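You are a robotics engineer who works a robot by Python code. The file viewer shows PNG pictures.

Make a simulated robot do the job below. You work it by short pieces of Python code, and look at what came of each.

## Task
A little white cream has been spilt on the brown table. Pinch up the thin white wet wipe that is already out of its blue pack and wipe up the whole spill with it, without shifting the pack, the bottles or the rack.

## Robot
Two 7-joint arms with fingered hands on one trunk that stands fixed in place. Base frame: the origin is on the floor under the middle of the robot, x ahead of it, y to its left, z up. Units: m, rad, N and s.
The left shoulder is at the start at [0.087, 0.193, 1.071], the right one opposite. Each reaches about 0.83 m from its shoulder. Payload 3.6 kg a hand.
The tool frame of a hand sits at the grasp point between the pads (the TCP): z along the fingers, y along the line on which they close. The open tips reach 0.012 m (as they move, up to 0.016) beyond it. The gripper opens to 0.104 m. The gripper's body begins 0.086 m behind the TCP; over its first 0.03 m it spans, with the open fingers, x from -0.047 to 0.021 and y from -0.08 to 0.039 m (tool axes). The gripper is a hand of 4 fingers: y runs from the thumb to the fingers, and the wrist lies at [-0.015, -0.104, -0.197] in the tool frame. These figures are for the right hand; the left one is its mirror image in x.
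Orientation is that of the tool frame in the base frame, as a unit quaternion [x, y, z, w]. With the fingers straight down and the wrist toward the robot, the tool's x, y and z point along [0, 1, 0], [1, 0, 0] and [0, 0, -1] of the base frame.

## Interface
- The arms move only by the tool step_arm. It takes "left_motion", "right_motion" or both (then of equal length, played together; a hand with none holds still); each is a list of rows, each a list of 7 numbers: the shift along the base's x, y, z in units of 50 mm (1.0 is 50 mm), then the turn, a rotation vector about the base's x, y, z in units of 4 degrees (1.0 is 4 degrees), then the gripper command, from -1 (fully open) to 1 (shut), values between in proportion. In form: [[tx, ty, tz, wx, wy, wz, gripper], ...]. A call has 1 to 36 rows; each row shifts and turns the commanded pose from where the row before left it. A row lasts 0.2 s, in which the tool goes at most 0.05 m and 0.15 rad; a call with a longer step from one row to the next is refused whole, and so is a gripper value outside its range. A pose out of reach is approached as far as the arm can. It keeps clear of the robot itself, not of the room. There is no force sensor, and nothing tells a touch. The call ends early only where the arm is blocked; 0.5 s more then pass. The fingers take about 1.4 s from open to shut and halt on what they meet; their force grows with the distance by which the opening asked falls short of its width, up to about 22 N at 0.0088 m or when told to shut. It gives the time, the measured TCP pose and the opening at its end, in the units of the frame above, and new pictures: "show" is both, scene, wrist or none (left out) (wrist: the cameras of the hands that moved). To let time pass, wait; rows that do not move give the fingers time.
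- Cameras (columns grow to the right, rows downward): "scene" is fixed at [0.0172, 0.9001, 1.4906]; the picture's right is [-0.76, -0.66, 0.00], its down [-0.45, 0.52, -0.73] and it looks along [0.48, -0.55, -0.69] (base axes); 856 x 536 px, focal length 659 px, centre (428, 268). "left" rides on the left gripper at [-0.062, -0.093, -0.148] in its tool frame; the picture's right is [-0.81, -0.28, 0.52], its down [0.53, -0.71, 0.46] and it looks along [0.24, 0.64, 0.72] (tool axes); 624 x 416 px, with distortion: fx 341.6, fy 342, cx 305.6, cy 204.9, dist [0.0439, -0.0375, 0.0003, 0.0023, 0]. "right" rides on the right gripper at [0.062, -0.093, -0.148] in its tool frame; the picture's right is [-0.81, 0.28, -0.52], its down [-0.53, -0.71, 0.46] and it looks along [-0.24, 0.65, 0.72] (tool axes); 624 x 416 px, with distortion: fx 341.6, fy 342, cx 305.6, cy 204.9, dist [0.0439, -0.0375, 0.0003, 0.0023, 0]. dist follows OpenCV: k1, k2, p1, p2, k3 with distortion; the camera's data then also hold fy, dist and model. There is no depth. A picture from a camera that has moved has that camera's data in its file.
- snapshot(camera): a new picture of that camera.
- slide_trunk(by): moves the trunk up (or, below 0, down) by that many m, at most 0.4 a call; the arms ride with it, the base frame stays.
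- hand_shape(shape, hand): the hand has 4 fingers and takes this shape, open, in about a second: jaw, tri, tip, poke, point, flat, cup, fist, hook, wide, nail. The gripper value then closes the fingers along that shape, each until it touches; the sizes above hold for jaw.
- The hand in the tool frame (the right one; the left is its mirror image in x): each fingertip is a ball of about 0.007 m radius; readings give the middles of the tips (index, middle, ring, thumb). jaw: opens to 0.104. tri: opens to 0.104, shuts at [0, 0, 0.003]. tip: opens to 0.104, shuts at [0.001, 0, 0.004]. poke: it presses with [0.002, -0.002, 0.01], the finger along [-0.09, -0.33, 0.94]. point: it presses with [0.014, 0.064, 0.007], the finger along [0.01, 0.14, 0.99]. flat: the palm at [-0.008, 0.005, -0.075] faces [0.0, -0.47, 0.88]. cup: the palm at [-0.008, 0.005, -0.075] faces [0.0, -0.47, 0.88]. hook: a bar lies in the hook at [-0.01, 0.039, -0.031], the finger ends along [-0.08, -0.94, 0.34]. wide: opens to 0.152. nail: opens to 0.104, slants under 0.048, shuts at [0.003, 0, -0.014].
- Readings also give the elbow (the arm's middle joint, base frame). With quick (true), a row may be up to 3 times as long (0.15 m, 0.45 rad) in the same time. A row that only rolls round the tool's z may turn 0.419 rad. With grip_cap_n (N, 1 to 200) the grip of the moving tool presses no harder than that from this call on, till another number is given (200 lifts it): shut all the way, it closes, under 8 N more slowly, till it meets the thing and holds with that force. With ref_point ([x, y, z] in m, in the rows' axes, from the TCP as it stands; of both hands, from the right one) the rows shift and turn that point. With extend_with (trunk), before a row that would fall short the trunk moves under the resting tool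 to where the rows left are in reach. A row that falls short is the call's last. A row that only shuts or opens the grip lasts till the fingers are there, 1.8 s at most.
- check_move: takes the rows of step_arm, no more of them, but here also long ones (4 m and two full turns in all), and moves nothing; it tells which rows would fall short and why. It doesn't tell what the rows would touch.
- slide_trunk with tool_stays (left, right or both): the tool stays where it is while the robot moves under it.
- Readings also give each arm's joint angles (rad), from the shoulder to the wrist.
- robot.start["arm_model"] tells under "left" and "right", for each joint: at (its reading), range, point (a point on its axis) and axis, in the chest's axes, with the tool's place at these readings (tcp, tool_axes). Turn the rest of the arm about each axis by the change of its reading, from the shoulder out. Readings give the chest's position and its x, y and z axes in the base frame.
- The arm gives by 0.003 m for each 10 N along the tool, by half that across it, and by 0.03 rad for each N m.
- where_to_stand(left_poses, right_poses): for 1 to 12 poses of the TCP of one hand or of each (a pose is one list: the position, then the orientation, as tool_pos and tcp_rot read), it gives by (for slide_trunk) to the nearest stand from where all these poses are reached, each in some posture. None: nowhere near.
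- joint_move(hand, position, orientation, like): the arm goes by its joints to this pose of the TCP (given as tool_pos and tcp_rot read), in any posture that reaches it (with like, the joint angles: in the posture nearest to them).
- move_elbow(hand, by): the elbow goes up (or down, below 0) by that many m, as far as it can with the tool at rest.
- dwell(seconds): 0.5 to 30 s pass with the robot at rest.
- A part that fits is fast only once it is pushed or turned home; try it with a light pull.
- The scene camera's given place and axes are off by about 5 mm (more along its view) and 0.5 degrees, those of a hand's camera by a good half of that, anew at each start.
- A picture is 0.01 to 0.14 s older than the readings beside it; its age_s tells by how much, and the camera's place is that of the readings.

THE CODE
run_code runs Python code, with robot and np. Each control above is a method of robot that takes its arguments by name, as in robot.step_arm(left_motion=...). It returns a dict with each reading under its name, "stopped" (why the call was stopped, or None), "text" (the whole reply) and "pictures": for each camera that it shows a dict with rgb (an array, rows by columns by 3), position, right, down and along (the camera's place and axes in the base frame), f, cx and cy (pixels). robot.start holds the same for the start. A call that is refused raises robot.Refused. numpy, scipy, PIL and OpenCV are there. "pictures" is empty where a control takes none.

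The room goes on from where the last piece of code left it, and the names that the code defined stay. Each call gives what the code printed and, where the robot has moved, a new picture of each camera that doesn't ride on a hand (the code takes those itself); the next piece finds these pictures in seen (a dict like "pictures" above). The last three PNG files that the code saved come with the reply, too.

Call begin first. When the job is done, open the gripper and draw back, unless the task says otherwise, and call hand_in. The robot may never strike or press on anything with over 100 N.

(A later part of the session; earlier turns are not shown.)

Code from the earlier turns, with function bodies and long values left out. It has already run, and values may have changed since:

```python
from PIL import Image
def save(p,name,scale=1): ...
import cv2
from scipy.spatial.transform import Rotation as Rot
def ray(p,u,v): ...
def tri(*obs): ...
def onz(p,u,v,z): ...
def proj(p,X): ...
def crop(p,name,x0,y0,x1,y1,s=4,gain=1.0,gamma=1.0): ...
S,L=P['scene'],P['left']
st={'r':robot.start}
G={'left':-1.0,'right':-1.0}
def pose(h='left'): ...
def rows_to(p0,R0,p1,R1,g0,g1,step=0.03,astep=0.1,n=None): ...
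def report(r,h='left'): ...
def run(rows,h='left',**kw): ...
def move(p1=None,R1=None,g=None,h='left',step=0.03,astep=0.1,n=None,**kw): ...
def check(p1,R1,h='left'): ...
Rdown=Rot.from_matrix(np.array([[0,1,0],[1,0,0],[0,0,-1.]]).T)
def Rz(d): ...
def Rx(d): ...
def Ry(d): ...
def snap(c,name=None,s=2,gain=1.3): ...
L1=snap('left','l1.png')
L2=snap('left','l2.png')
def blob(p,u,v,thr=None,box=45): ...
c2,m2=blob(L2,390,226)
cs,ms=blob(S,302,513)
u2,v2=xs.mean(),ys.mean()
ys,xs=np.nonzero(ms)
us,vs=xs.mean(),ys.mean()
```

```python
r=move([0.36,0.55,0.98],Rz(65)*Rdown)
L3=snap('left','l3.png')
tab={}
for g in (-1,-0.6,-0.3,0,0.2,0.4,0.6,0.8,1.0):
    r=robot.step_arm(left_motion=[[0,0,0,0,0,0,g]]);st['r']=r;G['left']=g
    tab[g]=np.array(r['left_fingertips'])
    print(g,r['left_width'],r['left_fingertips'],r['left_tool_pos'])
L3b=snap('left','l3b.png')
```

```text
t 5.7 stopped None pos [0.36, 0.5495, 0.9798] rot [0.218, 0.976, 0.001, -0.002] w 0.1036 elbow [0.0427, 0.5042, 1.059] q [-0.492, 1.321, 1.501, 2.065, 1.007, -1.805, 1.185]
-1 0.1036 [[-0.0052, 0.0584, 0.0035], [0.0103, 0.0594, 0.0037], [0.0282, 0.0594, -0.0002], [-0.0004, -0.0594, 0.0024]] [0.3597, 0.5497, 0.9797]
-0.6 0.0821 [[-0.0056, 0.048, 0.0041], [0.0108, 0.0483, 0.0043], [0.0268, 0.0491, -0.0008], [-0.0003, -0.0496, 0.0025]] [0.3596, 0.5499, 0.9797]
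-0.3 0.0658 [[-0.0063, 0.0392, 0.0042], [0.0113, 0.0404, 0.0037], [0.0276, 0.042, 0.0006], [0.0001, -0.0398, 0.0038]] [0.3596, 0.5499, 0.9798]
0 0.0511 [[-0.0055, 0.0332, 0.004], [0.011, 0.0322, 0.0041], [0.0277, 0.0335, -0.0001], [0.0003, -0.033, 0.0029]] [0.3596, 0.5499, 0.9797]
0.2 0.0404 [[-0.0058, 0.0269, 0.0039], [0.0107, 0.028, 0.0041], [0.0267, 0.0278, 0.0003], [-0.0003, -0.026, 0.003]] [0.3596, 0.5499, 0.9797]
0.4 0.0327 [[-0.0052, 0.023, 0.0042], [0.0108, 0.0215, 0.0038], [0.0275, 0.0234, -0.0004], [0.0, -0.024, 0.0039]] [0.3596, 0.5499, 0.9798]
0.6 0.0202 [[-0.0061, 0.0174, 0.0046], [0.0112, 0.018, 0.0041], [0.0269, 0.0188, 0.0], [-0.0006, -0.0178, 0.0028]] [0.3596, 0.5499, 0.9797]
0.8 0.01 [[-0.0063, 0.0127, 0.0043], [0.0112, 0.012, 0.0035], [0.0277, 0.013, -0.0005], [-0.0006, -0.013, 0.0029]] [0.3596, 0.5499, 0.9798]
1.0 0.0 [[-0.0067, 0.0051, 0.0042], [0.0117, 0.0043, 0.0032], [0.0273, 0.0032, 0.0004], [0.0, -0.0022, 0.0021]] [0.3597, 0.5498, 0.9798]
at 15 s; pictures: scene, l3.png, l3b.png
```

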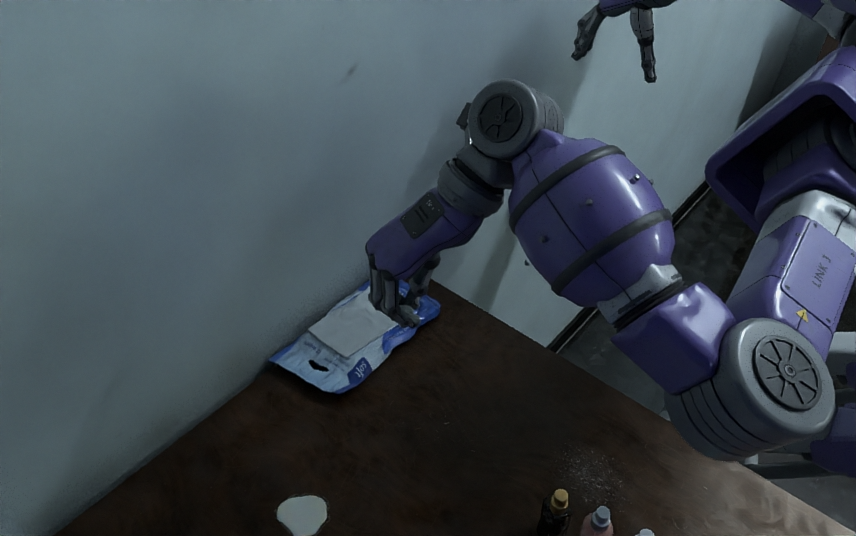

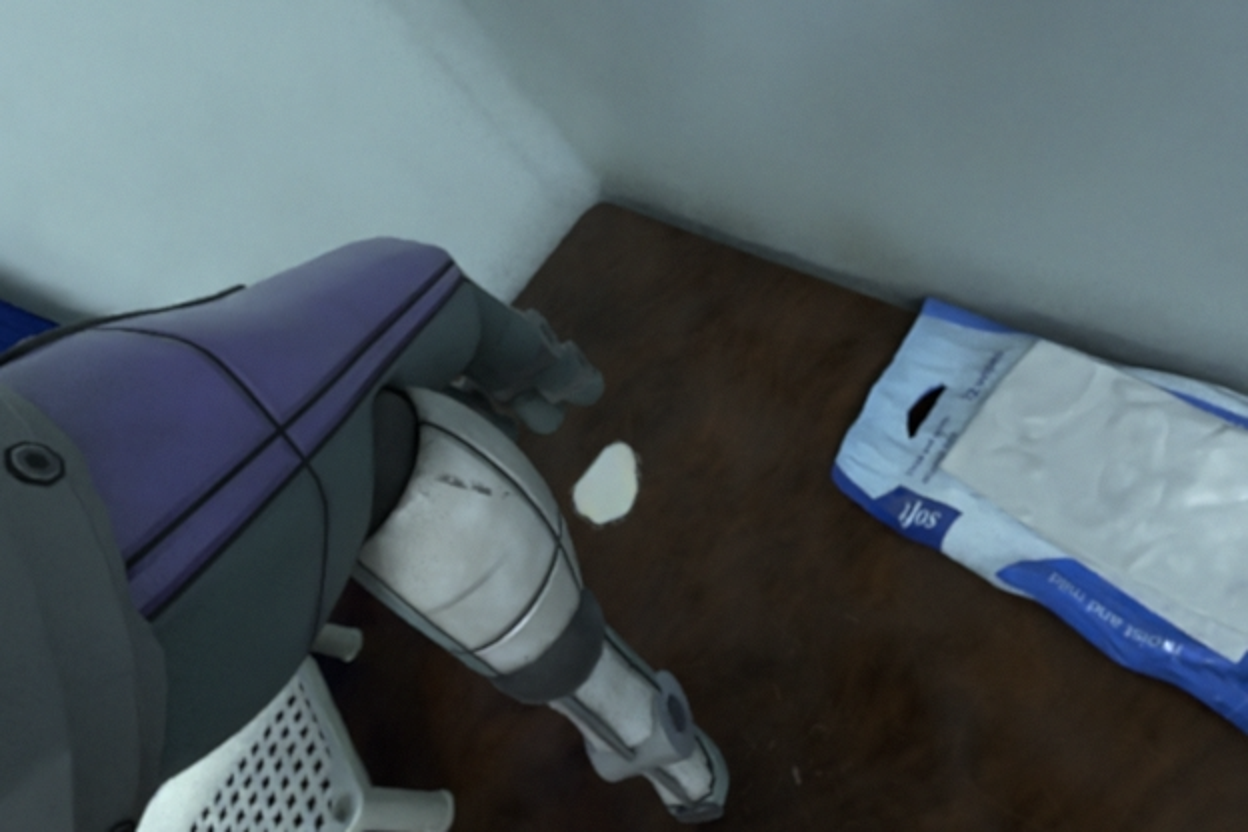

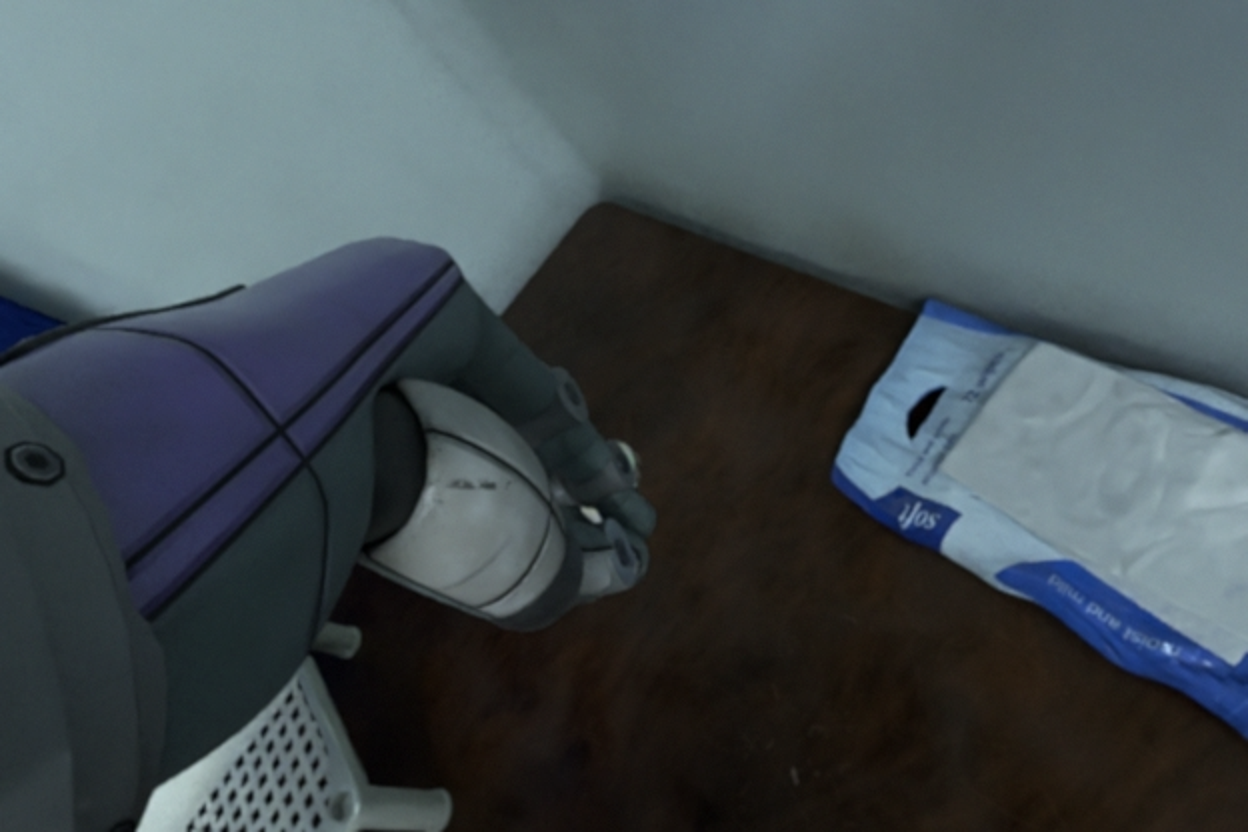

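```python
r=move([0.40,0.50,0.92],Rz(45)*Rdown,g=0.0)
L4=snap('left','l4.png')
r=move([0.42,0.46,0.89],Rz(65)*Rdown)
L5=snap('left','l5.png')
r=move([0.41,0.56,0.89],Rz(20)*Rdown)
L6=snap('left','l6.png')
```

```text
t 16.5 stopped None pos [0.3993, 0.5014, 0.9202] rot [0.383, 0.924, -0.001, -0.001] w 0.0386 elbow [0.0408, 0.5024, 1.0453] q [-0.541, 1.316, 1.374, 2.142, 1.031, -1.511, 1.058]
t 18.0 stopped None pos [0.4199, 0.4608, 0.8892] rot [0.218, 0.976, 0.001, 0.001] w 0.0499 elbow [0.1057, 0.5046, 1.07] q [-0.592, 1.539, 1.236, 2.18, 0.941, -1.693, 1.655]
t 20.0 stopped None pos [0.4126, 0.5579, 0.8892] rot [0.572, 0.82, 0.001, -0.001] w 0.0499 elbow [0.028, 0.4972, 1.039] q [-0.546, 1.262, 1.299, 1.838, 1.271, -1.129, 0.351]
at 20 s; pictures: scene, l4.png, l5.png, l6.png
```

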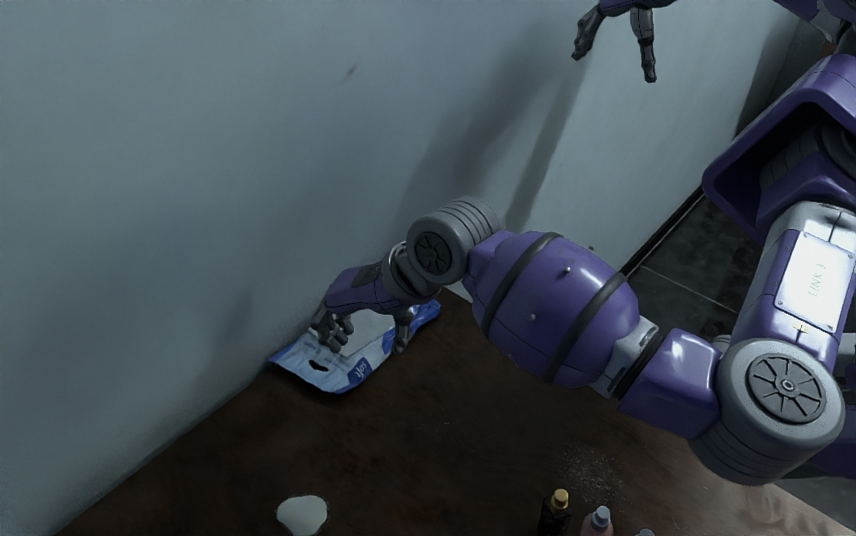

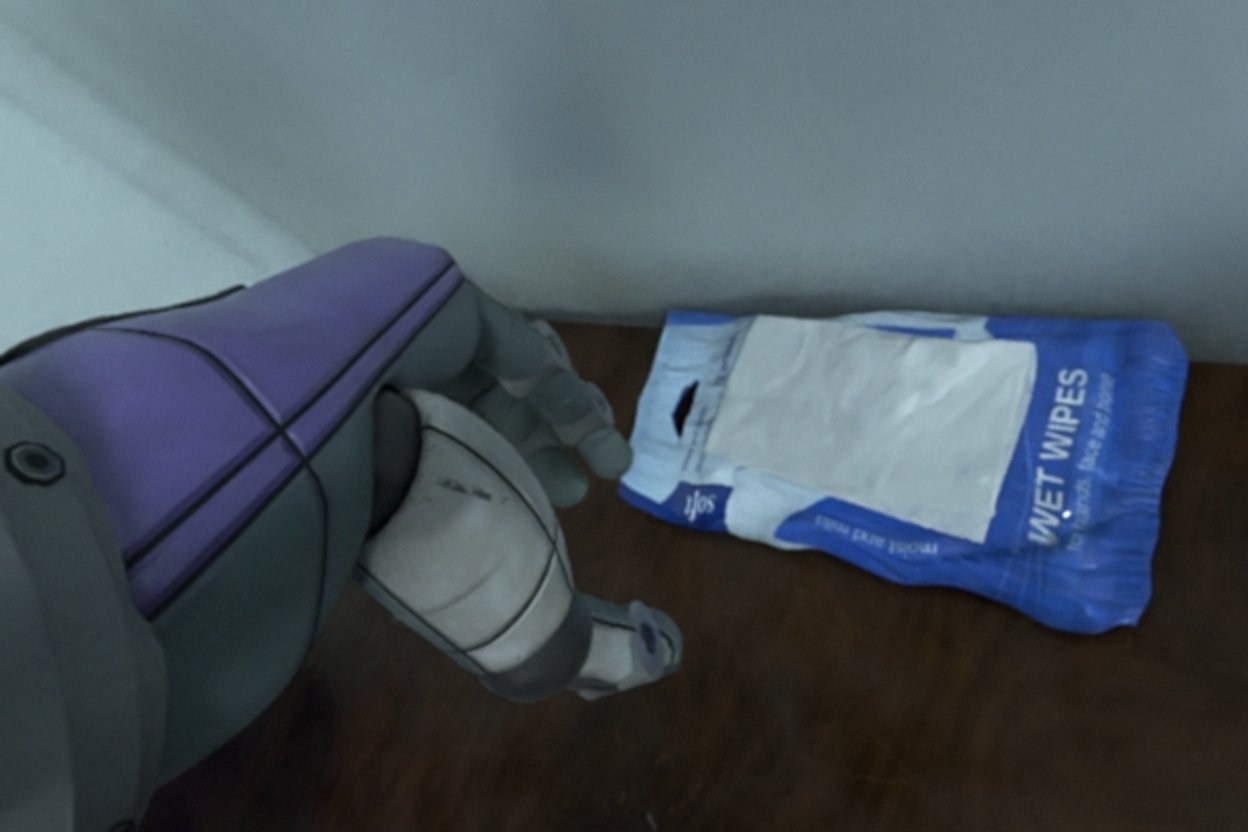

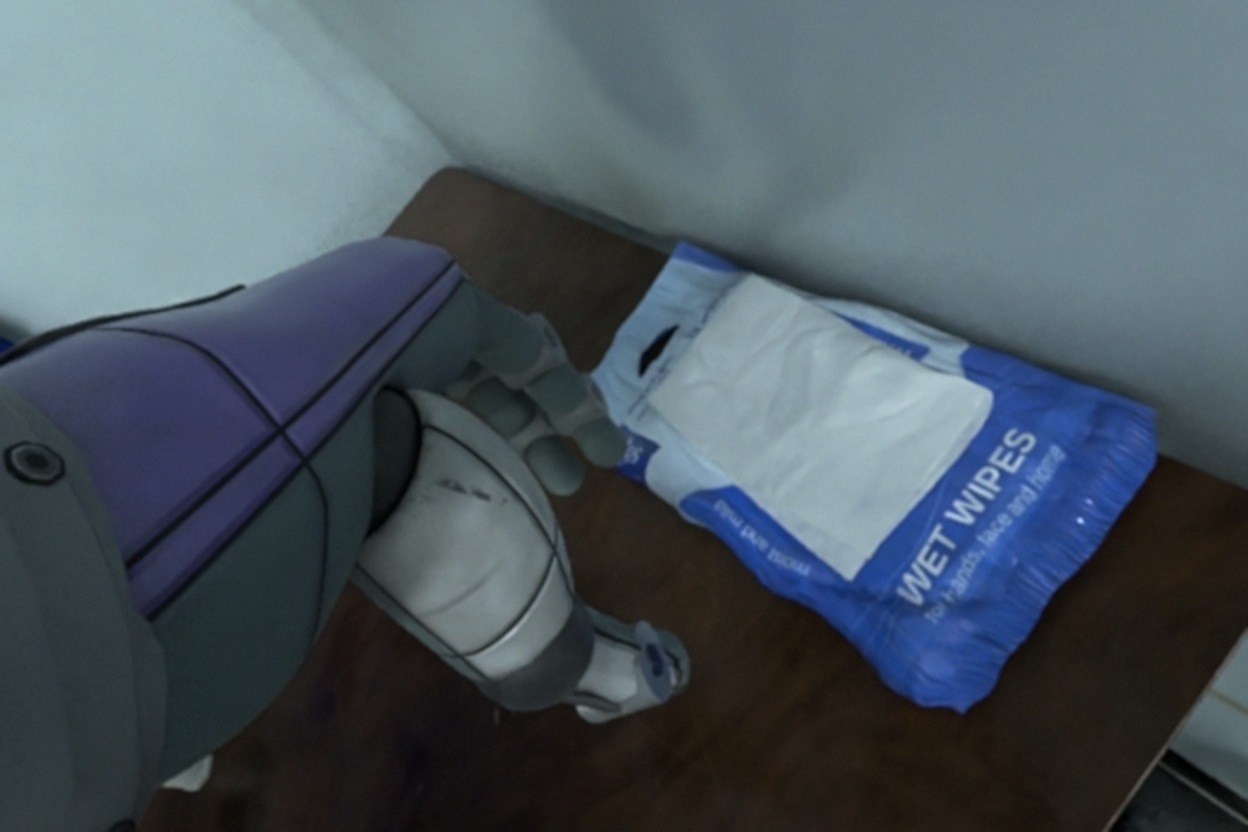

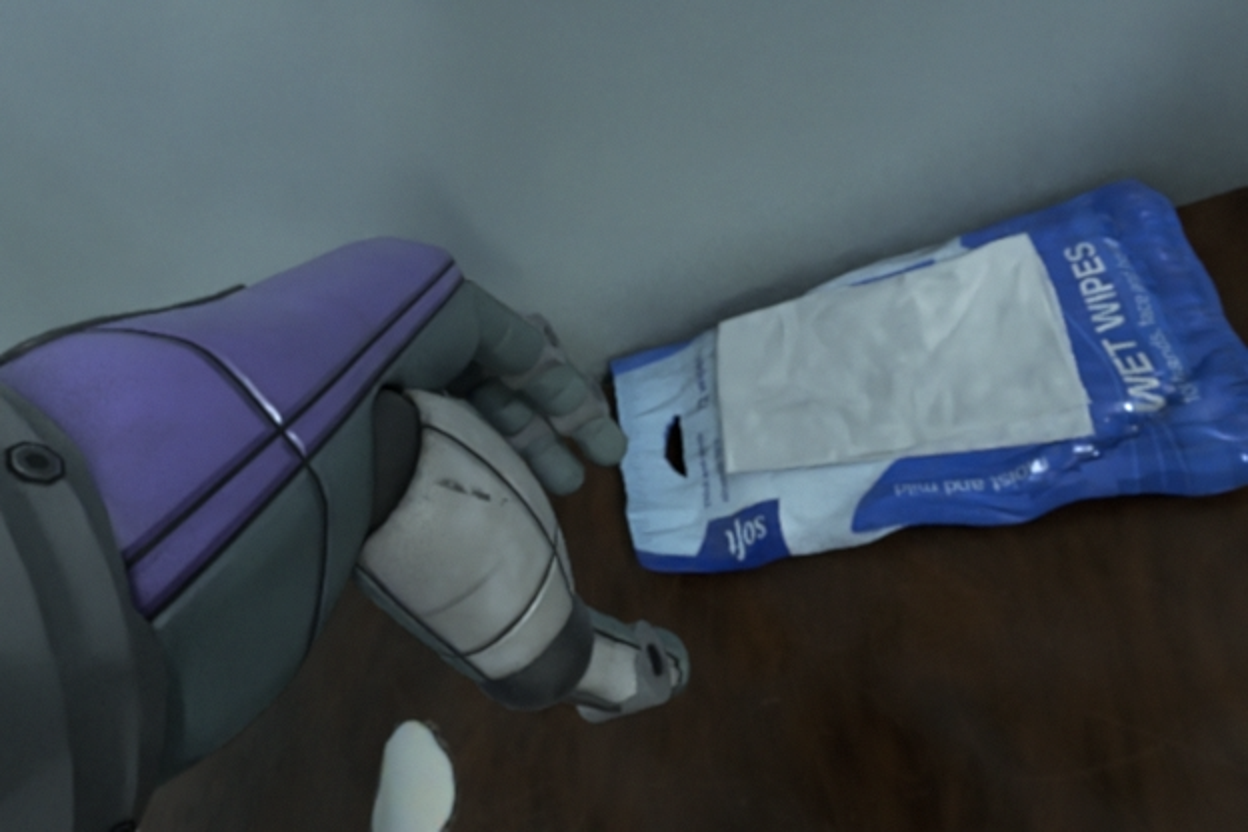

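```python
from scipy.optimize import least_squares
V=dict(L=L,L1=L1,L2=L2,L3=L3,L4=L4,L5=L5,L6=L6,S=S)
h2=lambda U,W:(U/2-0.25,W/2-0.25)
def cen(p,u,v,dark=False,thr=None):
    g=p['rgb'].astype(float).mean(2)
    m=((g<thr) if dark else (g>thr)).astype(np.uint8)
    n,lab=cv2.connectedComponents(m)
    assert m[v,u]
    ys,xs=np.nonzero(lab==lab[v,u]);assert len(xs)<4000
    return xs.mean(),ys.mean()
obs={
'A':dict(L=h2(647,400),L1=h2(1032,294),L4=h2(1035,342),L5=h2(993,392),L6=h2(1027,233),S=(374.3,283)),
'B':dict(L=h2(687,498),L1=h2(1010,441),L4=h2(984,543),L5=h2(850,580),L6=h2(1093,433),L3=h2(1234,664),S=(414,313.5)),
'C':dict(L1=h2(777,403),L3=h2(940,469),L4=h2(705,453),L5=h2(647,400),L6=h2(727,472),S=(346.3,356)),
'D':dict(L1=h2(806,296),L3=h2(1040,340),L4=h2(757,316),L5=h2(752,273),L6=h2(719,322),S=(307.6,329.6)),
'E':dict(L1=h2(724,299),L3=h2(927,297),L4=h2(668,311),L5=h2(681,241),L6=h2(610,360),S=(267.5,359.5)),
'spill':dict(L2=cen(L2,390,226,thr=80),L3=cen(L3,303,242,thr=80),S=cen(S,302,513,thr=55)),
'hole':dict(L1=cen(L1,376,188,True,50),L3=cen(L3,462,205,True,50),L4=cen(L4,343,204,True,50),L5=cen(L5,329,175,True,50),L6=cen(L6,338,223,True,50),S=cen(S,318,366,True,45)),
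'corner':dict(L=h2(759,345),L1=h2(1242,301),S=(406.5,264.7)),
'far':dict(L2=h2(880,108),L3=h2(604,201),L5=h2(452,166)),
'mark':dict(L1=h2(767,686),L2=h2(925,812),L3=h2(796,775),L4=h2(651,822),L5=h2(497,716),S=(446,423)),
}
def adj(p,x):
    R=np.array([p['right'],p['down'],p['along']]).T
    q=dict(p);q['position']=np.array(p['position'])+R@x[:3]
    R2=R@Rot.from_rotvec(x[3:6]).as_matrix()
    q['right'],q['down'],q['along']=R2.T
    return q
names=list(obs)
X0=np.array([tri(*[(V[k],*uv) for k,uv in obs[n].items()])[0] for n in names])
def res(x):
    W={k:adj(p,x[6:12] if k=='S' else x[:6]) for k,p in V.items()}
    out=[]
    for i,n in enumerate(names):
        for k,uv in obs[n].items(): out+=list((proj(W[k],x[12+3*i:15+3*i])-uv)/0.7)
    out+=list(x[:3]/0.003)+list(x[3:6]/0.005)+list(x[6:9]/0.006)+list(x[9:12]/0.009)
    return np.array(out)
sol=least_squares(res,np.r_[np.zeros(12),X0.ravel()],loss='soft_l1',x_scale=0.001)
xl,xs_=sol.x[:6],sol.x[6:12];print(xl,xs_)
cov=np.linalg.inv(sol.jac.T@sol.jac);sd=np.sqrt(np.diag(cov))
for i,n in enumerate(names):print(n,X0[i],sol.x[12+3*i:15+3*i],sd[12+3*i:15+3*i])
print(np.round(sol.fun,1))
```

```text
[ 0.0018  0.001  -0.0038  0.0032  0.0067  0.0055] [-0.0058  0.0013  0.0006  0.0019  0.0005  0.0118]
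A [0.5305 0.4351 0.8127] [0.5358 0.4311 0.805 ] [0.0008 0.0006 0.0041]
B [0.4535 0.438  0.8043] [0.4561 0.4345 0.7977] [0.0005 0.0005 0.0041]
C [0.4658 0.5552 0.8081] [0.4697 0.5541 0.8022] [0.0006 0.0007 0.0041]
D [0.5418 0.5554 0.8058] [0.5479 0.5536 0.7994] [0.0008 0.0008 0.0042]
E [0.5507 0.6202 0.794 ] [0.557  0.6195 0.7879] [0.0009 0.0009 0.0043]
spill [0.3575 0.7312 0.7776] [0.3631 0.7321 0.773 ] [0.0009 0.0011 0.0046]
hole [0.492  0.5847 0.794 ] [0.4967 0.5838 0.7879] [0.0008 0.0008 0.0042]
corner [0.5373 0.355  0.7884] [0.5474 0.348  0.7748] [0.0021 0.001  0.0048]
far [0.5558 0.9619 0.7604] [0.5622 0.9579 0.7591] [0.002  0.0049 0.0054]
mark [0.3169 0.5366 0.7759] [0.315  0.5346 0.7737] [0.0006 0.0007 0.0041]
[ -0.1  -0.1   0.    0.4  -1.9   2.4   0.9  -0.8   0.2  -0.3   0.3  -0.3
   1.2   0.1  -0.8  -0.3  -2.9   0.8   0.3   0.1   0.6   0.5   0.7  -1.2
  -0.6  -0.9   0.4  -0.3   0.5  -1.4  -1.6  -0.4  -0.2   1.    0.5   0.2
   0.3   0.6   0.7  -0.4   0.1  -0.2  -0.2   0.4   0.1   0.3  -0.5   0.4
  -0.3  -0.7   0.3   0.3   0.9   0.2  -0.9  -0.3   0.1  -0.6  -0.1   0.6
   0.1   0.1  -0.6   0.4   0.4  -0.4  -0.2  -0.   -0.2  -0.5   0.2   0.1
  -0.7   0.6   0.5   0.1  -0.3  -0.9   0.7   0.7   0.6  -0.7  -0.5  -0.1
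   0.4   0.2   0.3   0.2  -0.8   0.2   0.2  -0.3   0.8   0.8 -29.6  17.1
   0.4  -0.4  -0.2  -0.7  -0.1  -0.5  -0.8   0.2   0.6   0.3  -1.3   0.6
   1.3   1.1  -1.    0.2   0.1   0.2   0.1   1.3]
at 20 s; pictures: none, as the robot has not moved
```

```python
r=move([0.36,0.56,0.84],Rz(70)*Rdown)
r=move([0.36,0.56,0.798],Rz(70)*Rdown,step=0.01)
def probe(nmax,dz=0.001,lim=0.0012,verbose=True):
    r=robot.step_arm(left_motion=[[0,0,0,0,0,0,G['left']]]*2);st['r']=r
    z0=r['left_tool_pos'][2];f0=np.array(r['left_fingertips'])
    print('z0',r['left_tool_pos'],f0[:,2],r['left_width'])
    for i in range(1,nmax+1):
        r=robot.step_arm(left_motion=[[0,0,-dz/0.05,0,0,0,G['left']],[0,0,0,0,0,0,G['left']]]);st['r']=r
        z=r['left_tool_pos'][2];f=np.array(r['left_fingertips'])
        e=z-(z0-i*dz)
        if verbose: print(i,'cmd %.4f'%(z0-i*dz),r['left_tool_pos'],'err %.4f'%e,f[:,2],r['left_width'],r['left_tcp_rot'],r['stopped'])
        if e>lim or r['stopped'] or (f0[[0,1,3],2].mean()-f[[0,1,3],2].mean())>0.0015: break
    return r
r=probe(20)
```

```text
t 22.2 stopped None pos [0.3601, 0.5625, 0.8413] rot [0.172, 0.985, 0.001, 0.002] w 0.0499 elbow [0.0252, 0.4972, 1.0355] q [-0.6, 1.248, 1.168, 2.066, 0.805, -1.491, 1.443]
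t 23.5 stopped None pos [0.3588, 0.5592, 0.7963] rot [0.172, 0.985, -0.002, -0.002] w 0.0499 elbow [0.0269, 0.4992, 1.039] q [-0.67, 1.272, 1.07, 2.047, 0.747, -1.381, 1.548]
z0 [0.3589, 0.5591, 0.7965] [0.0042 0.0041 0.     0.003 ] 0.0499
1 cmd 0.7955 [0.3582, 0.5584, 0.7962] err 0.0007 [0.0042 0.0041 0.     0.003 ] 0.0499 [0.172, 0.985, -0.002, -0.001] None
2 cmd 0.7945 [0.358, 0.5584, 0.7955] err 0.0010 [0.0042 0.0041 0.     0.003 ] 0.0499 [0.172, 0.985, -0.002, -0.002] None
3 cmd 0.7935 [0.3597, 0.5597, 0.7943] err 0.0008 [0.0042 0.0041 0.     0.003 ] 0.0499 [0.172, 0.985, -0.002, -0.002] None
4 cmd 0.7925 [0.3604, 0.5585, 0.7932] err 0.0007 [0.0042 0.0041 0.     0.003 ] 0.0499 [0.172, 0.985, -0.002, -0.002] None
5 cmd 0.7915 [0.3604, 0.5586, 0.7933] err 0.0018 [0.0042 0.0041 0.     0.003 ] 0.0499 [0.172, 0.985, -0.002, -0.002] None
at 27 s; pictures: scene
```

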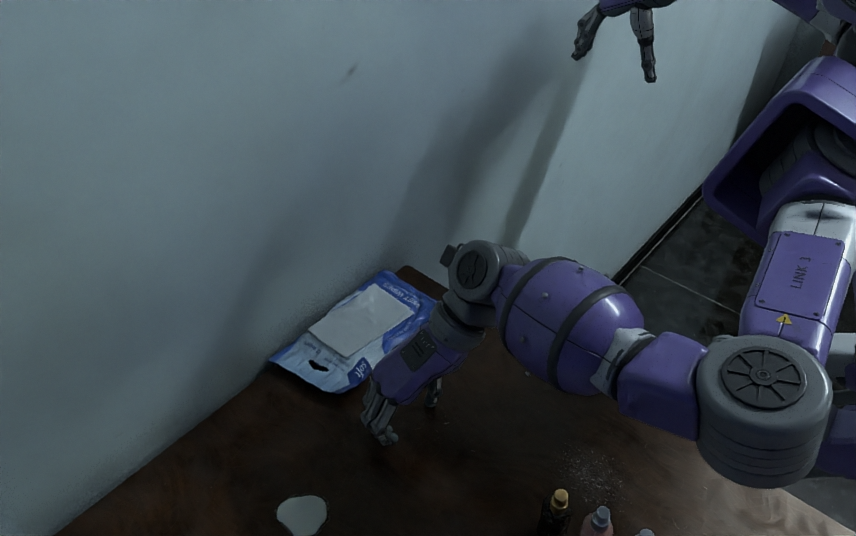

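```python
r=probe(12,lim=0.002)
Lt=snap('left','lt.png',gain=2)
```

```text
z0 [0.3604, 0.5586, 0.7933] [0.0042 0.0041 0.     0.003 ] 0.0499
1 cmd 0.7923 [0.3594, 0.5586, 0.7925] err 0.0002 [0.0042 0.0041 0.     0.003 ] 0.0499 [0.172, 0.985, -0.001, -0.002] None
2 cmd 0.7913 [0.3595, 0.5586, 0.7921] err 0.0008 [0.0029 0.0041 0.     0.003 ] 0.0516 [0.173, 0.985, 0.0, -0.002] None
3 cmd 0.7903 [0.3596, 0.5586, 0.7922] err 0.0019 [0.0045 0.0041 0.     0.003 ] 0.0516 [0.173, 0.985, 0.0, -0.001] None
4 cmd 0.7893 [0.3601, 0.5599, 0.7915] err 0.0022 [0.003  0.0035 0.     0.0019] 0.0523 [0.173, 0.985, 0.0, -0.001] None
at 30 s; pictures: scene, lt.png
```

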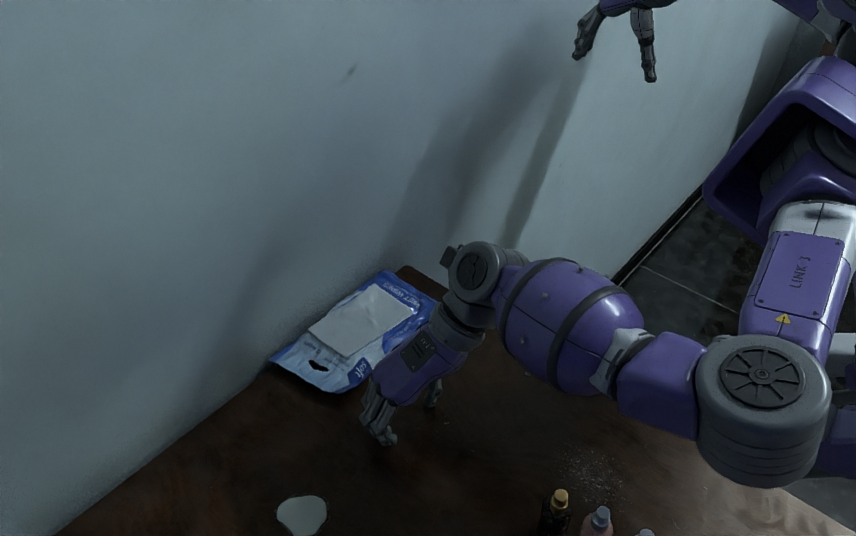

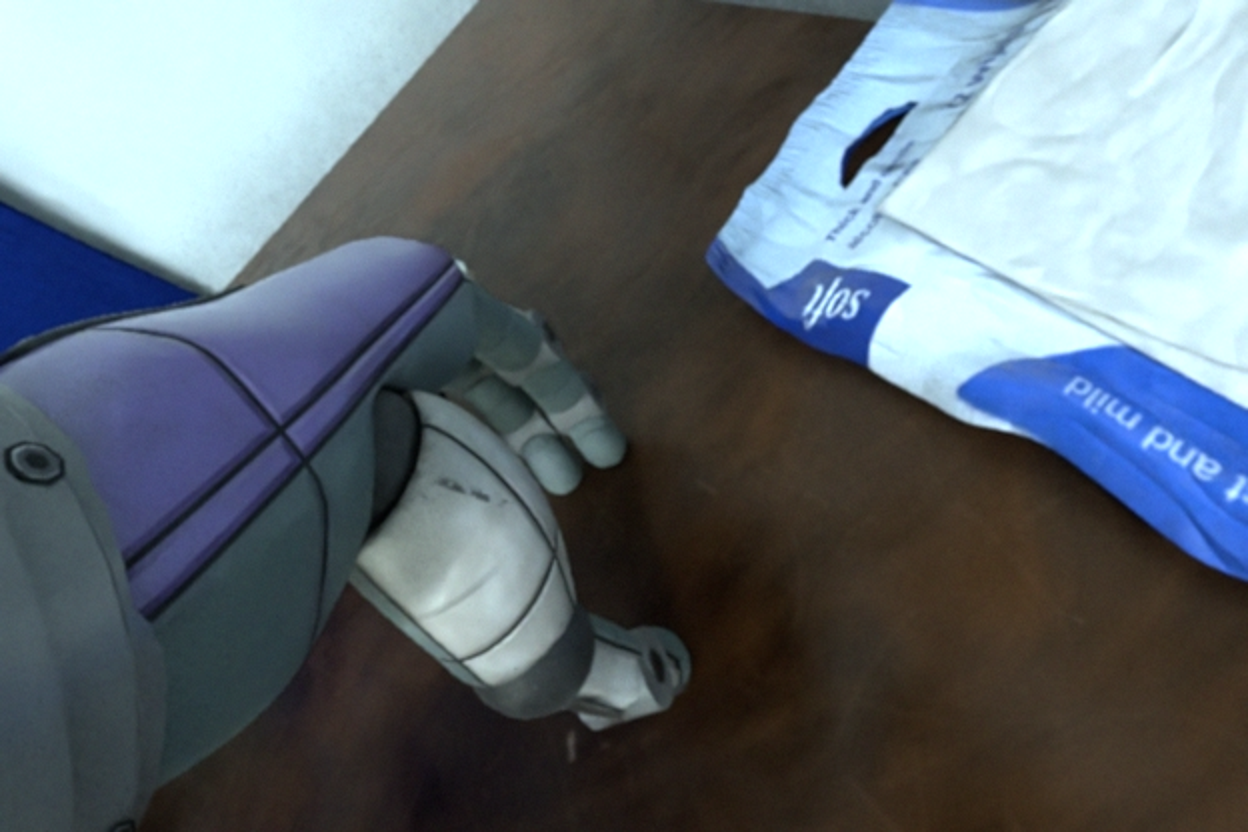

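```python
r=move([0.36,0.55,0.87],Rz(70)*Rdown,step=0.02)
V['Lt']=Lt
obs['C']['Lt']=h2(878,210);obs['hole']['Lt']=cen(Lt,438,72,True,50);obs['mark']['Lt']=h2(571,746);obs['mark'].pop('L2')
def res2(x):
    out=list(res(x))
    for n in('spill','mark','corner','far'):
        out.append((x[12+3*names.index(n)+2]-0.7805)/(0.0003 if n in('spill','mark') else 0.003))
    return np.array(out)
sol=least_squares(res2,sol.x,loss='soft_l1',x_scale=0.001)
xl,xs_=sol.x[:6],sol.x[6:12];print(xl,xs_)
for i,n in enumerate(names):print(n,sol.x[12+3*i:15+3*i])
W={k:adj(p,xs_ if k=='S' else xl) for k,p in V.items()}
# orthographic rectification at several heights
def ortho(p,z,x0,x1,y0,y1,res=0.0005):
    xs=np.arange(x1,x0,-res);ys=np.arange(y1,y0,-res)
    Y,X=np.meshgrid(ys,xs)
    Pw=np.stack([X,Y,np.full_like(X,z)],-1).reshape(-1,3)-p['position']
    c=Pw@np.array([p['right'],p['down'],p['along']]).T
    K=np.array([[p['f'],0,p['cx']],[0,p.get('fy',p['f']),p['cy']],[0,0,1.]])
    uv=cv2.projectPoints(c,np.zeros(3),np.zeros(3),K,np.array(p.get('dist',np.zeros(5)),float))[0].reshape(X.shape+(2,)).astype(np.float32)
    return cv2.remap(p['rgb'],uv[...,0],uv[...,1],cv2.INTER_CUBIC)
ims=[ortho(W[k],0.81,0.41,0.58,0.37,0.65,0.0005) for k in('L4','L5','L6','S')]
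Image.fromarray(np.clip(np.vstack([np.hstack(ims[:2]),np.hstack(ims[2:])])*1.6,0,255).astype(np.uint8)).save('a.png')
```

```text
t 31.1 stopped None pos [0.3599, 0.5468, 0.8676] rot [0.177, 0.984, -0.001, -0.002] w 0.0524 elbow [0.0256, 0.4974, 1.0431] q [-0.661, 1.264, 1.307, 2.121, 0.871, -1.576, 1.438]
[-0.0002 -0.0006 -0.0089  0.0059  0.0032  0.0048] [-0.0044 -0.0018 -0.0009  0.0032 -0.001   0.0128]
A [0.5358 0.4309 0.8108]
B [0.456  0.4342 0.8032]
C [0.4693 0.5539 0.8088]
D [0.5477 0.5535 0.8056]
E [0.5566 0.6192 0.7947]
spill [0.3628 0.7314 0.7805]
hole [0.4963 0.5834 0.7948]
corner [0.5473 0.3482 0.7811]
far [0.5597 0.9514 0.7714]
mark [0.3147 0.5342 0.7805]
at 31 s; pictures: scene, a.png
```

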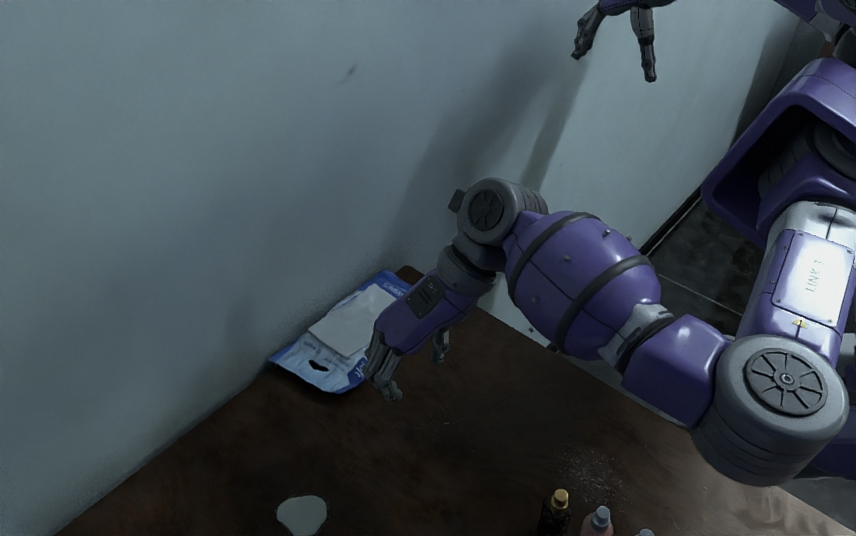

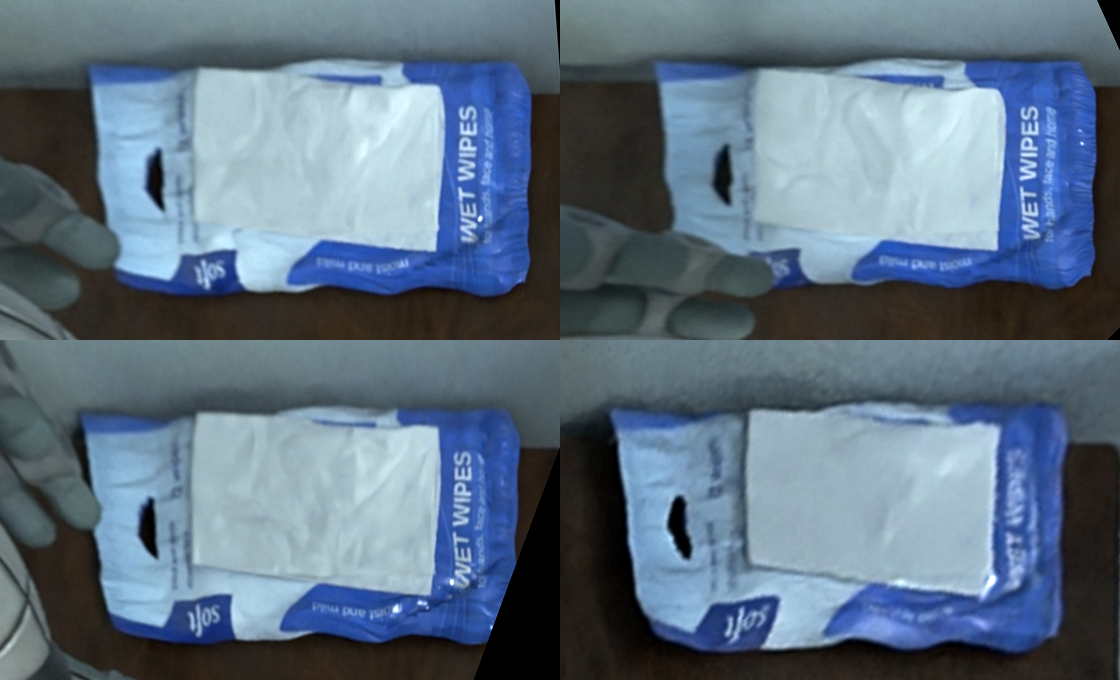

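```python
Rg=Ry(-2)*Rz(68)*Rdown
print('tool z',Rg.apply([0,0,1]),'cam',Rg.apply([-0.062,-0.093,-0.148]))
Rg=Ry(2)*Rz(68)*Rdown
print('tool z',Rg.apply([0,0,1]),'cam',Rg.apply([-0.062,-0.093,-0.148]))
Rg=Ry(-2)*Rz(68)*Rdown if (Ry(-2)*Rz(68)*Rdown).apply([0,0,1])[0]>0 else Rg
r=move([0.46,0.495,0.87],Rg,g=0.05,step=0.02)
r=move([0.495,0.492,0.842],Rg,step=0.01)
L7=snap('left','l7.png',gain=1.5)
print(Rg.apply(np.array(r['left_fingertips']))+r['left_tool_pos'])
```

```text
tool z [ 0.0349  0.     -0.9994] cam [ 0.0175 -0.1095  0.1487]
tool z [-0.0349 -0.     -0.9994] cam [ 0.0278 -0.1095  0.1471]
t 32.7 stopped None pos [0.4598, 0.4974, 0.8673] rot [0.19, 0.982, 0.002, 0.016] w 0.0495 elbow [0.1288, 0.5037, 1.0739] q [-0.639, 1.614, 1.197, 1.972, 0.913, -1.552, 1.662]
t 34.1 stopped None pos [0.493, 0.492, 0.8431] rot [0.19, 0.982, 0.006, 0.018] w 0.0495 elbow [0.1646, 0.495, 1.0845] q [-0.691, 1.735, 1.14, 1.862, 0.904, -1.459, 1.738]
[[0.511  0.5197 0.8393]
 [0.4954 0.5255 0.8396]
 [0.48   0.5327 0.8426]
 [0.4804 0.4619 0.8403]]
at 34 s; pictures: scene, l7.png
```

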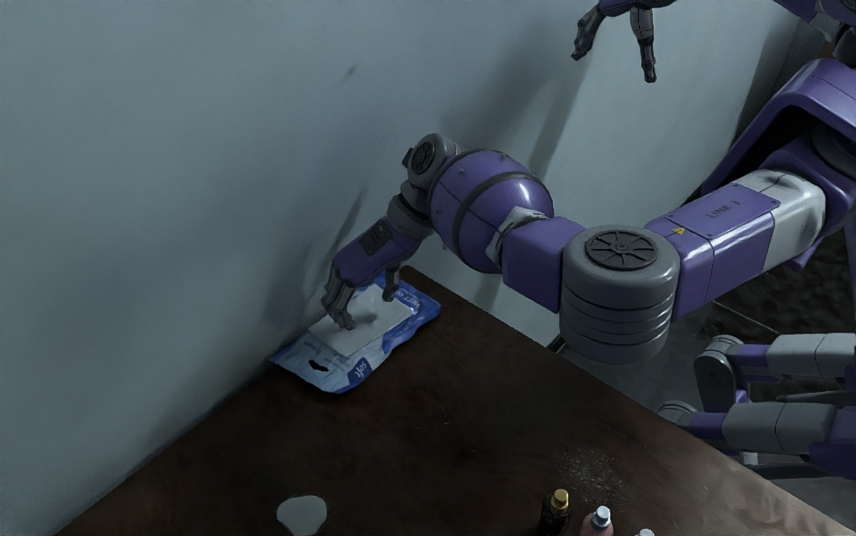

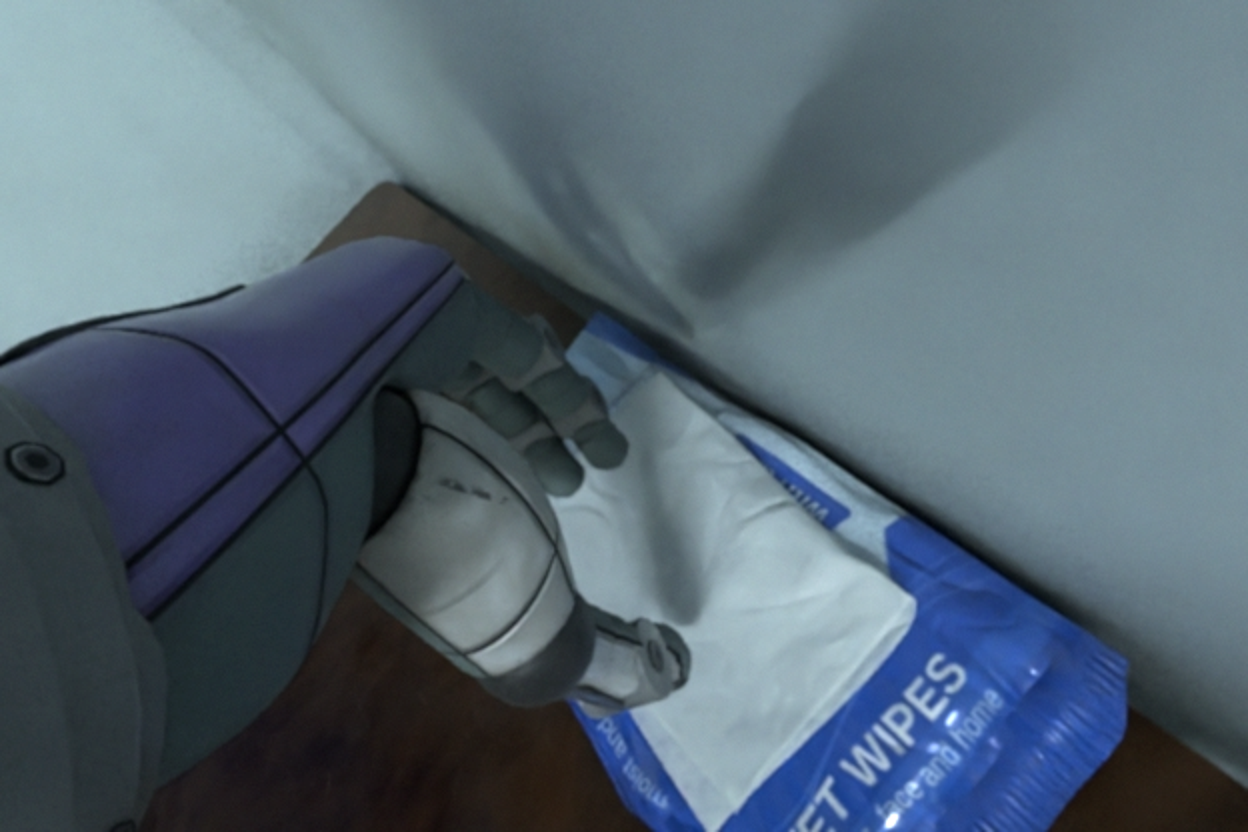

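```python
def rel(d,n=1,g=None,w=(0,0,0),hold=0,**kw):
    g1=G['left'] if g is None else g;g0=G['left']
    rows=[[*(np.array(d)/n/0.05),*(np.array(w)/n/4),g0+(g1-g0)*(i+1)/n] for i in range(n)]+[[0,0,0,0,0,0,g1]]*hold
    return run(rows,**kw)
r=rel([0.006,0,-0.011],3,hold=1)
def probe2(nmax,dz=0.001,need=3):
    r=st['r']
    z0=r['left_tool_pos'][2];f0=np.array(r['left_fingertips']);moved=np.zeros(4,bool)
    print('z0',r['left_tool_pos'],f0[:,2],r['left_width'])
    for i in range(1,nmax+1):
        r=robot.step_arm(left_motion=[[0,0,-dz/0.05,0,0,0,G['left']],[0,0,0,0,0,0,G['left']]]);st['r']=r
        z=r['left_tool_pos'][2];f=np.array(r['left_fingertips'])
        moved|=np.abs(f-f0).max(1)>1e-5
        e=z-(z0-i*dz)
        print(i,'cmd %.4f'%(z0-i*dz),r['left_tool_pos'],'err %.4f'%e,f[:,2],moved.astype(int),r['left_width'],r['stopped'])
        if e>0.0028 or r['stopped'] or moved.sum()>=need: break
    return r
r=probe2(16)
L8=snap('left','l8.png',gain=1.5)
```

```text
t 35.2 stopped None pos [0.4988, 0.494, 0.832] rot [0.191, 0.981, 0.005, 0.02] w 0.0495 elbow [0.172, 0.4948, 1.0859] q [-0.709, 1.758, 1.124, 1.833, 0.897, -1.426, 1.756]
z0 [0.4988, 0.494, 0.832] [0.0044 0.0036 0.     0.0024] 0.0495
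1 cmd 0.8310 [0.4995, 0.492, 0.83] err -0.0010 [0.0044 0.0036 0.     0.0024] [0 0 0 0] 0.0495 None
2 cmd 0.8300 [0.4997, 0.4923, 0.8294] err -0.0006 [0.0044 0.0036 0.     0.0024] [0 0 0 0] 0.0495 None
3 cmd 0.8290 [0.4991, 0.4919, 0.8287] err -0.0003 [0.0044 0.0036 0.     0.0024] [0 0 0 0] 0.0495 None
4 cmd 0.8280 [0.499, 0.4913, 0.83] err 0.0020 [0.0044 0.0036 0.     0.0024] [0 0 0 0] 0.0495 None
5 cmd 0.8270 [0.5, 0.4916, 0.8278] err 0.0008 [0.0044 0.0036 0.     0.0024] [0 0 0 0] 0.0495 None
6 cmd 0.8260 [0.4994, 0.4906, 0.8275] err 0.0015 [0.0044 0.0036 0.     0.0024] [0 0 0 0] 0.0495 None
7 cmd 0.8250 [0.5015, 0.4923, 0.827] err 0.0020 [0.0044 0.0036 0.     0.0024] [0 0 0 0] 0.0495 None
8 cmd 0.8240 [0.4996, 0.4912, 0.8258] err 0.0018 [0.0044 0.0036 0.     0.0024] [0 0 0 0] 0.0495 None
9 cmd 0.8230 [0.4998, 0.4918, 0.8248] err 0.0018 [0.0044 0.0036 0.     0.0024] [0 0 0 0] 0.0495 None
10 cmd 0.8220 [0.5013, 0.4918, 0.8219] err -0.0001 [0.0044 0.0036 0.     0.0024] [0 0 0 0] 0.0495 None
11 cmd 0.8210 [0.5009, 0.4912, 0.8218] err 0.0008 [0.0044 0.0036 0.     0.0024] [0 0 0 0] 0.0495 None
12 cmd 0.8200 [0.5005, 0.4912, 0.821] err 0.0010 [0.0044 0.0036 0.     0.0024] [0 0 0 0] 0.0495 None
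13 cmd 0.8190 [0.5013, 0.4923, 0.8191] err 0.0001 [0.0044 0.0036 0.     0.0024] [0 0 0 0] 0.0495 None
14 cmd 0.8180 [0.5006, 0.4925, 0.8196] err 0.0016 [0.0044 0.0036 0.     0.0024] [0 0 0 0] 0.0495 None
15 cmd 0.8170 [0.5006, 0.4925, 0.8195] err 0.0025 [0.0044 0.0036 0.     0.0024] [0 0 0 0] 0.0495 None
16 cmd 0.8160 [0.5001, 0.4928, 0.8171] err 0.0011 [0.0044 0.0036 0.     0.0024] [0 0 0 0] 0.0495 None
at 44 s; pictures: scene, l8.png
```

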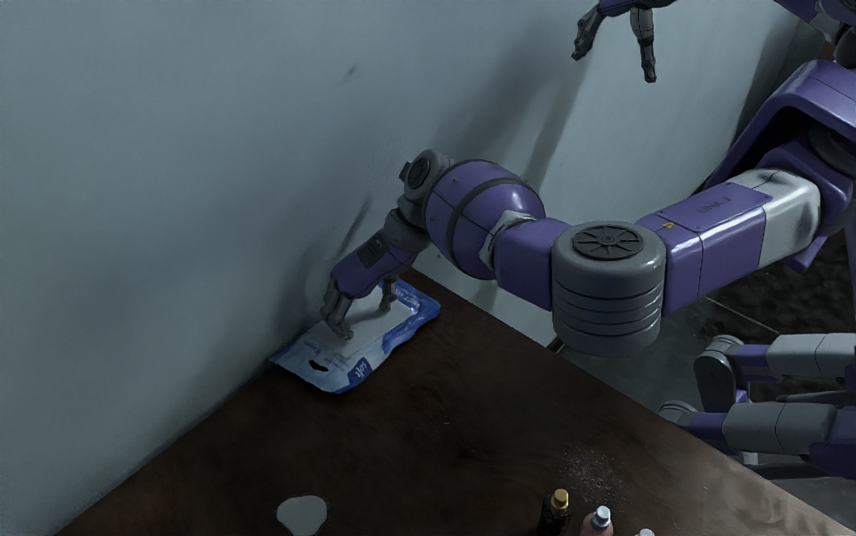

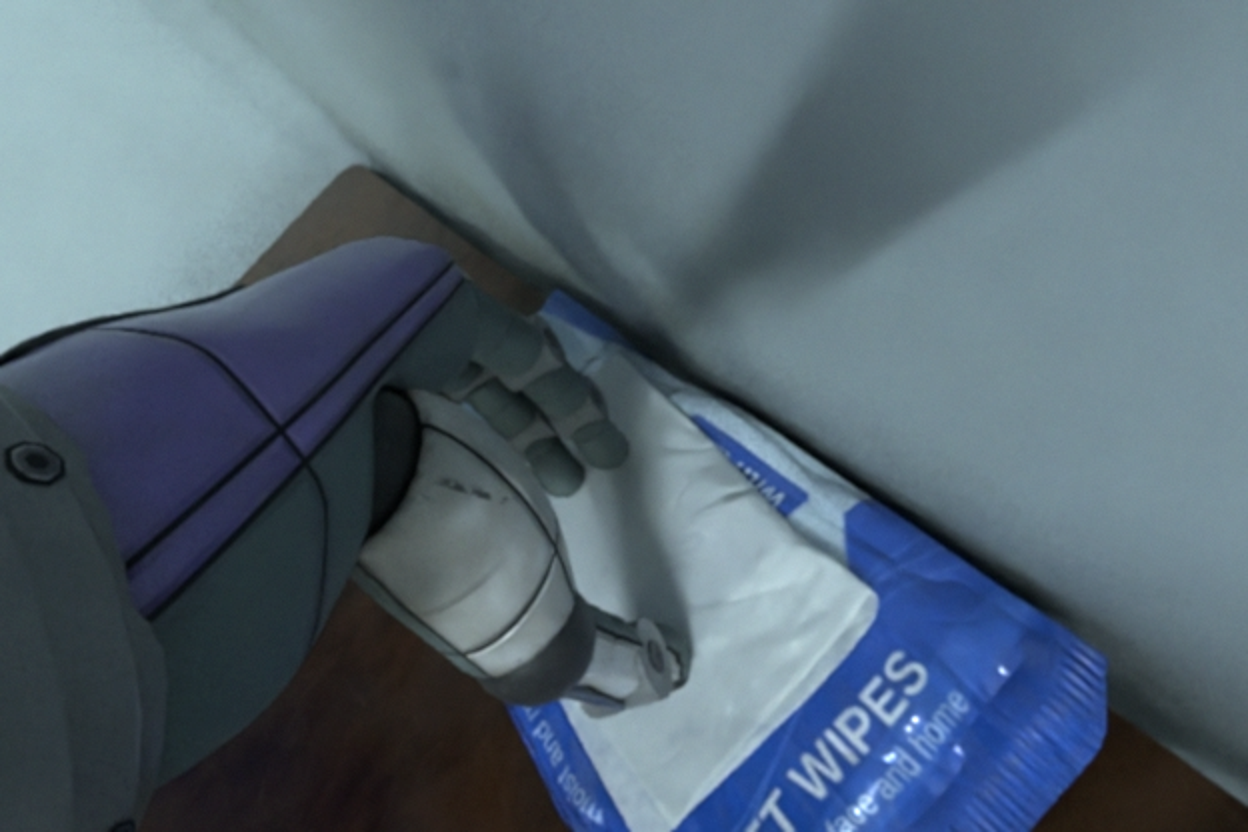

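```python
r=probe2(5,need=2)
L9=snap('left','l9.png',gain=1.5)
crop(seen['scene'],'a.png',250,240,460,410,5,1.6)
```

```text
z0 [0.5001, 0.4928, 0.8171] [0.0044 0.0036 0.     0.0024] 0.0495
1 cmd 0.8161 [0.4994, 0.4908, 0.816] err -0.0001 [0.0044 0.0036 0.     0.0024] [0 0 0 0] 0.0495 None
2 cmd 0.8151 [0.4994, 0.4906, 0.8156] err 0.0005 [0.0044 0.0036 0.     0.0024] [0 0 0 0] 0.0495 None
3 cmd 0.8141 [0.4998, 0.4907, 0.8159] err 0.0018 [0.0044 0.0036 0.     0.0014] [0 0 0 1] 0.05 None
4 cmd 0.8131 [0.4998, 0.4908, 0.8163] err 0.0032 [0.0044 0.0036 0.     0.0028] [0 0 0 1] 0.05 None
at 46 s; pictures: scene, l9.png, a.png
```

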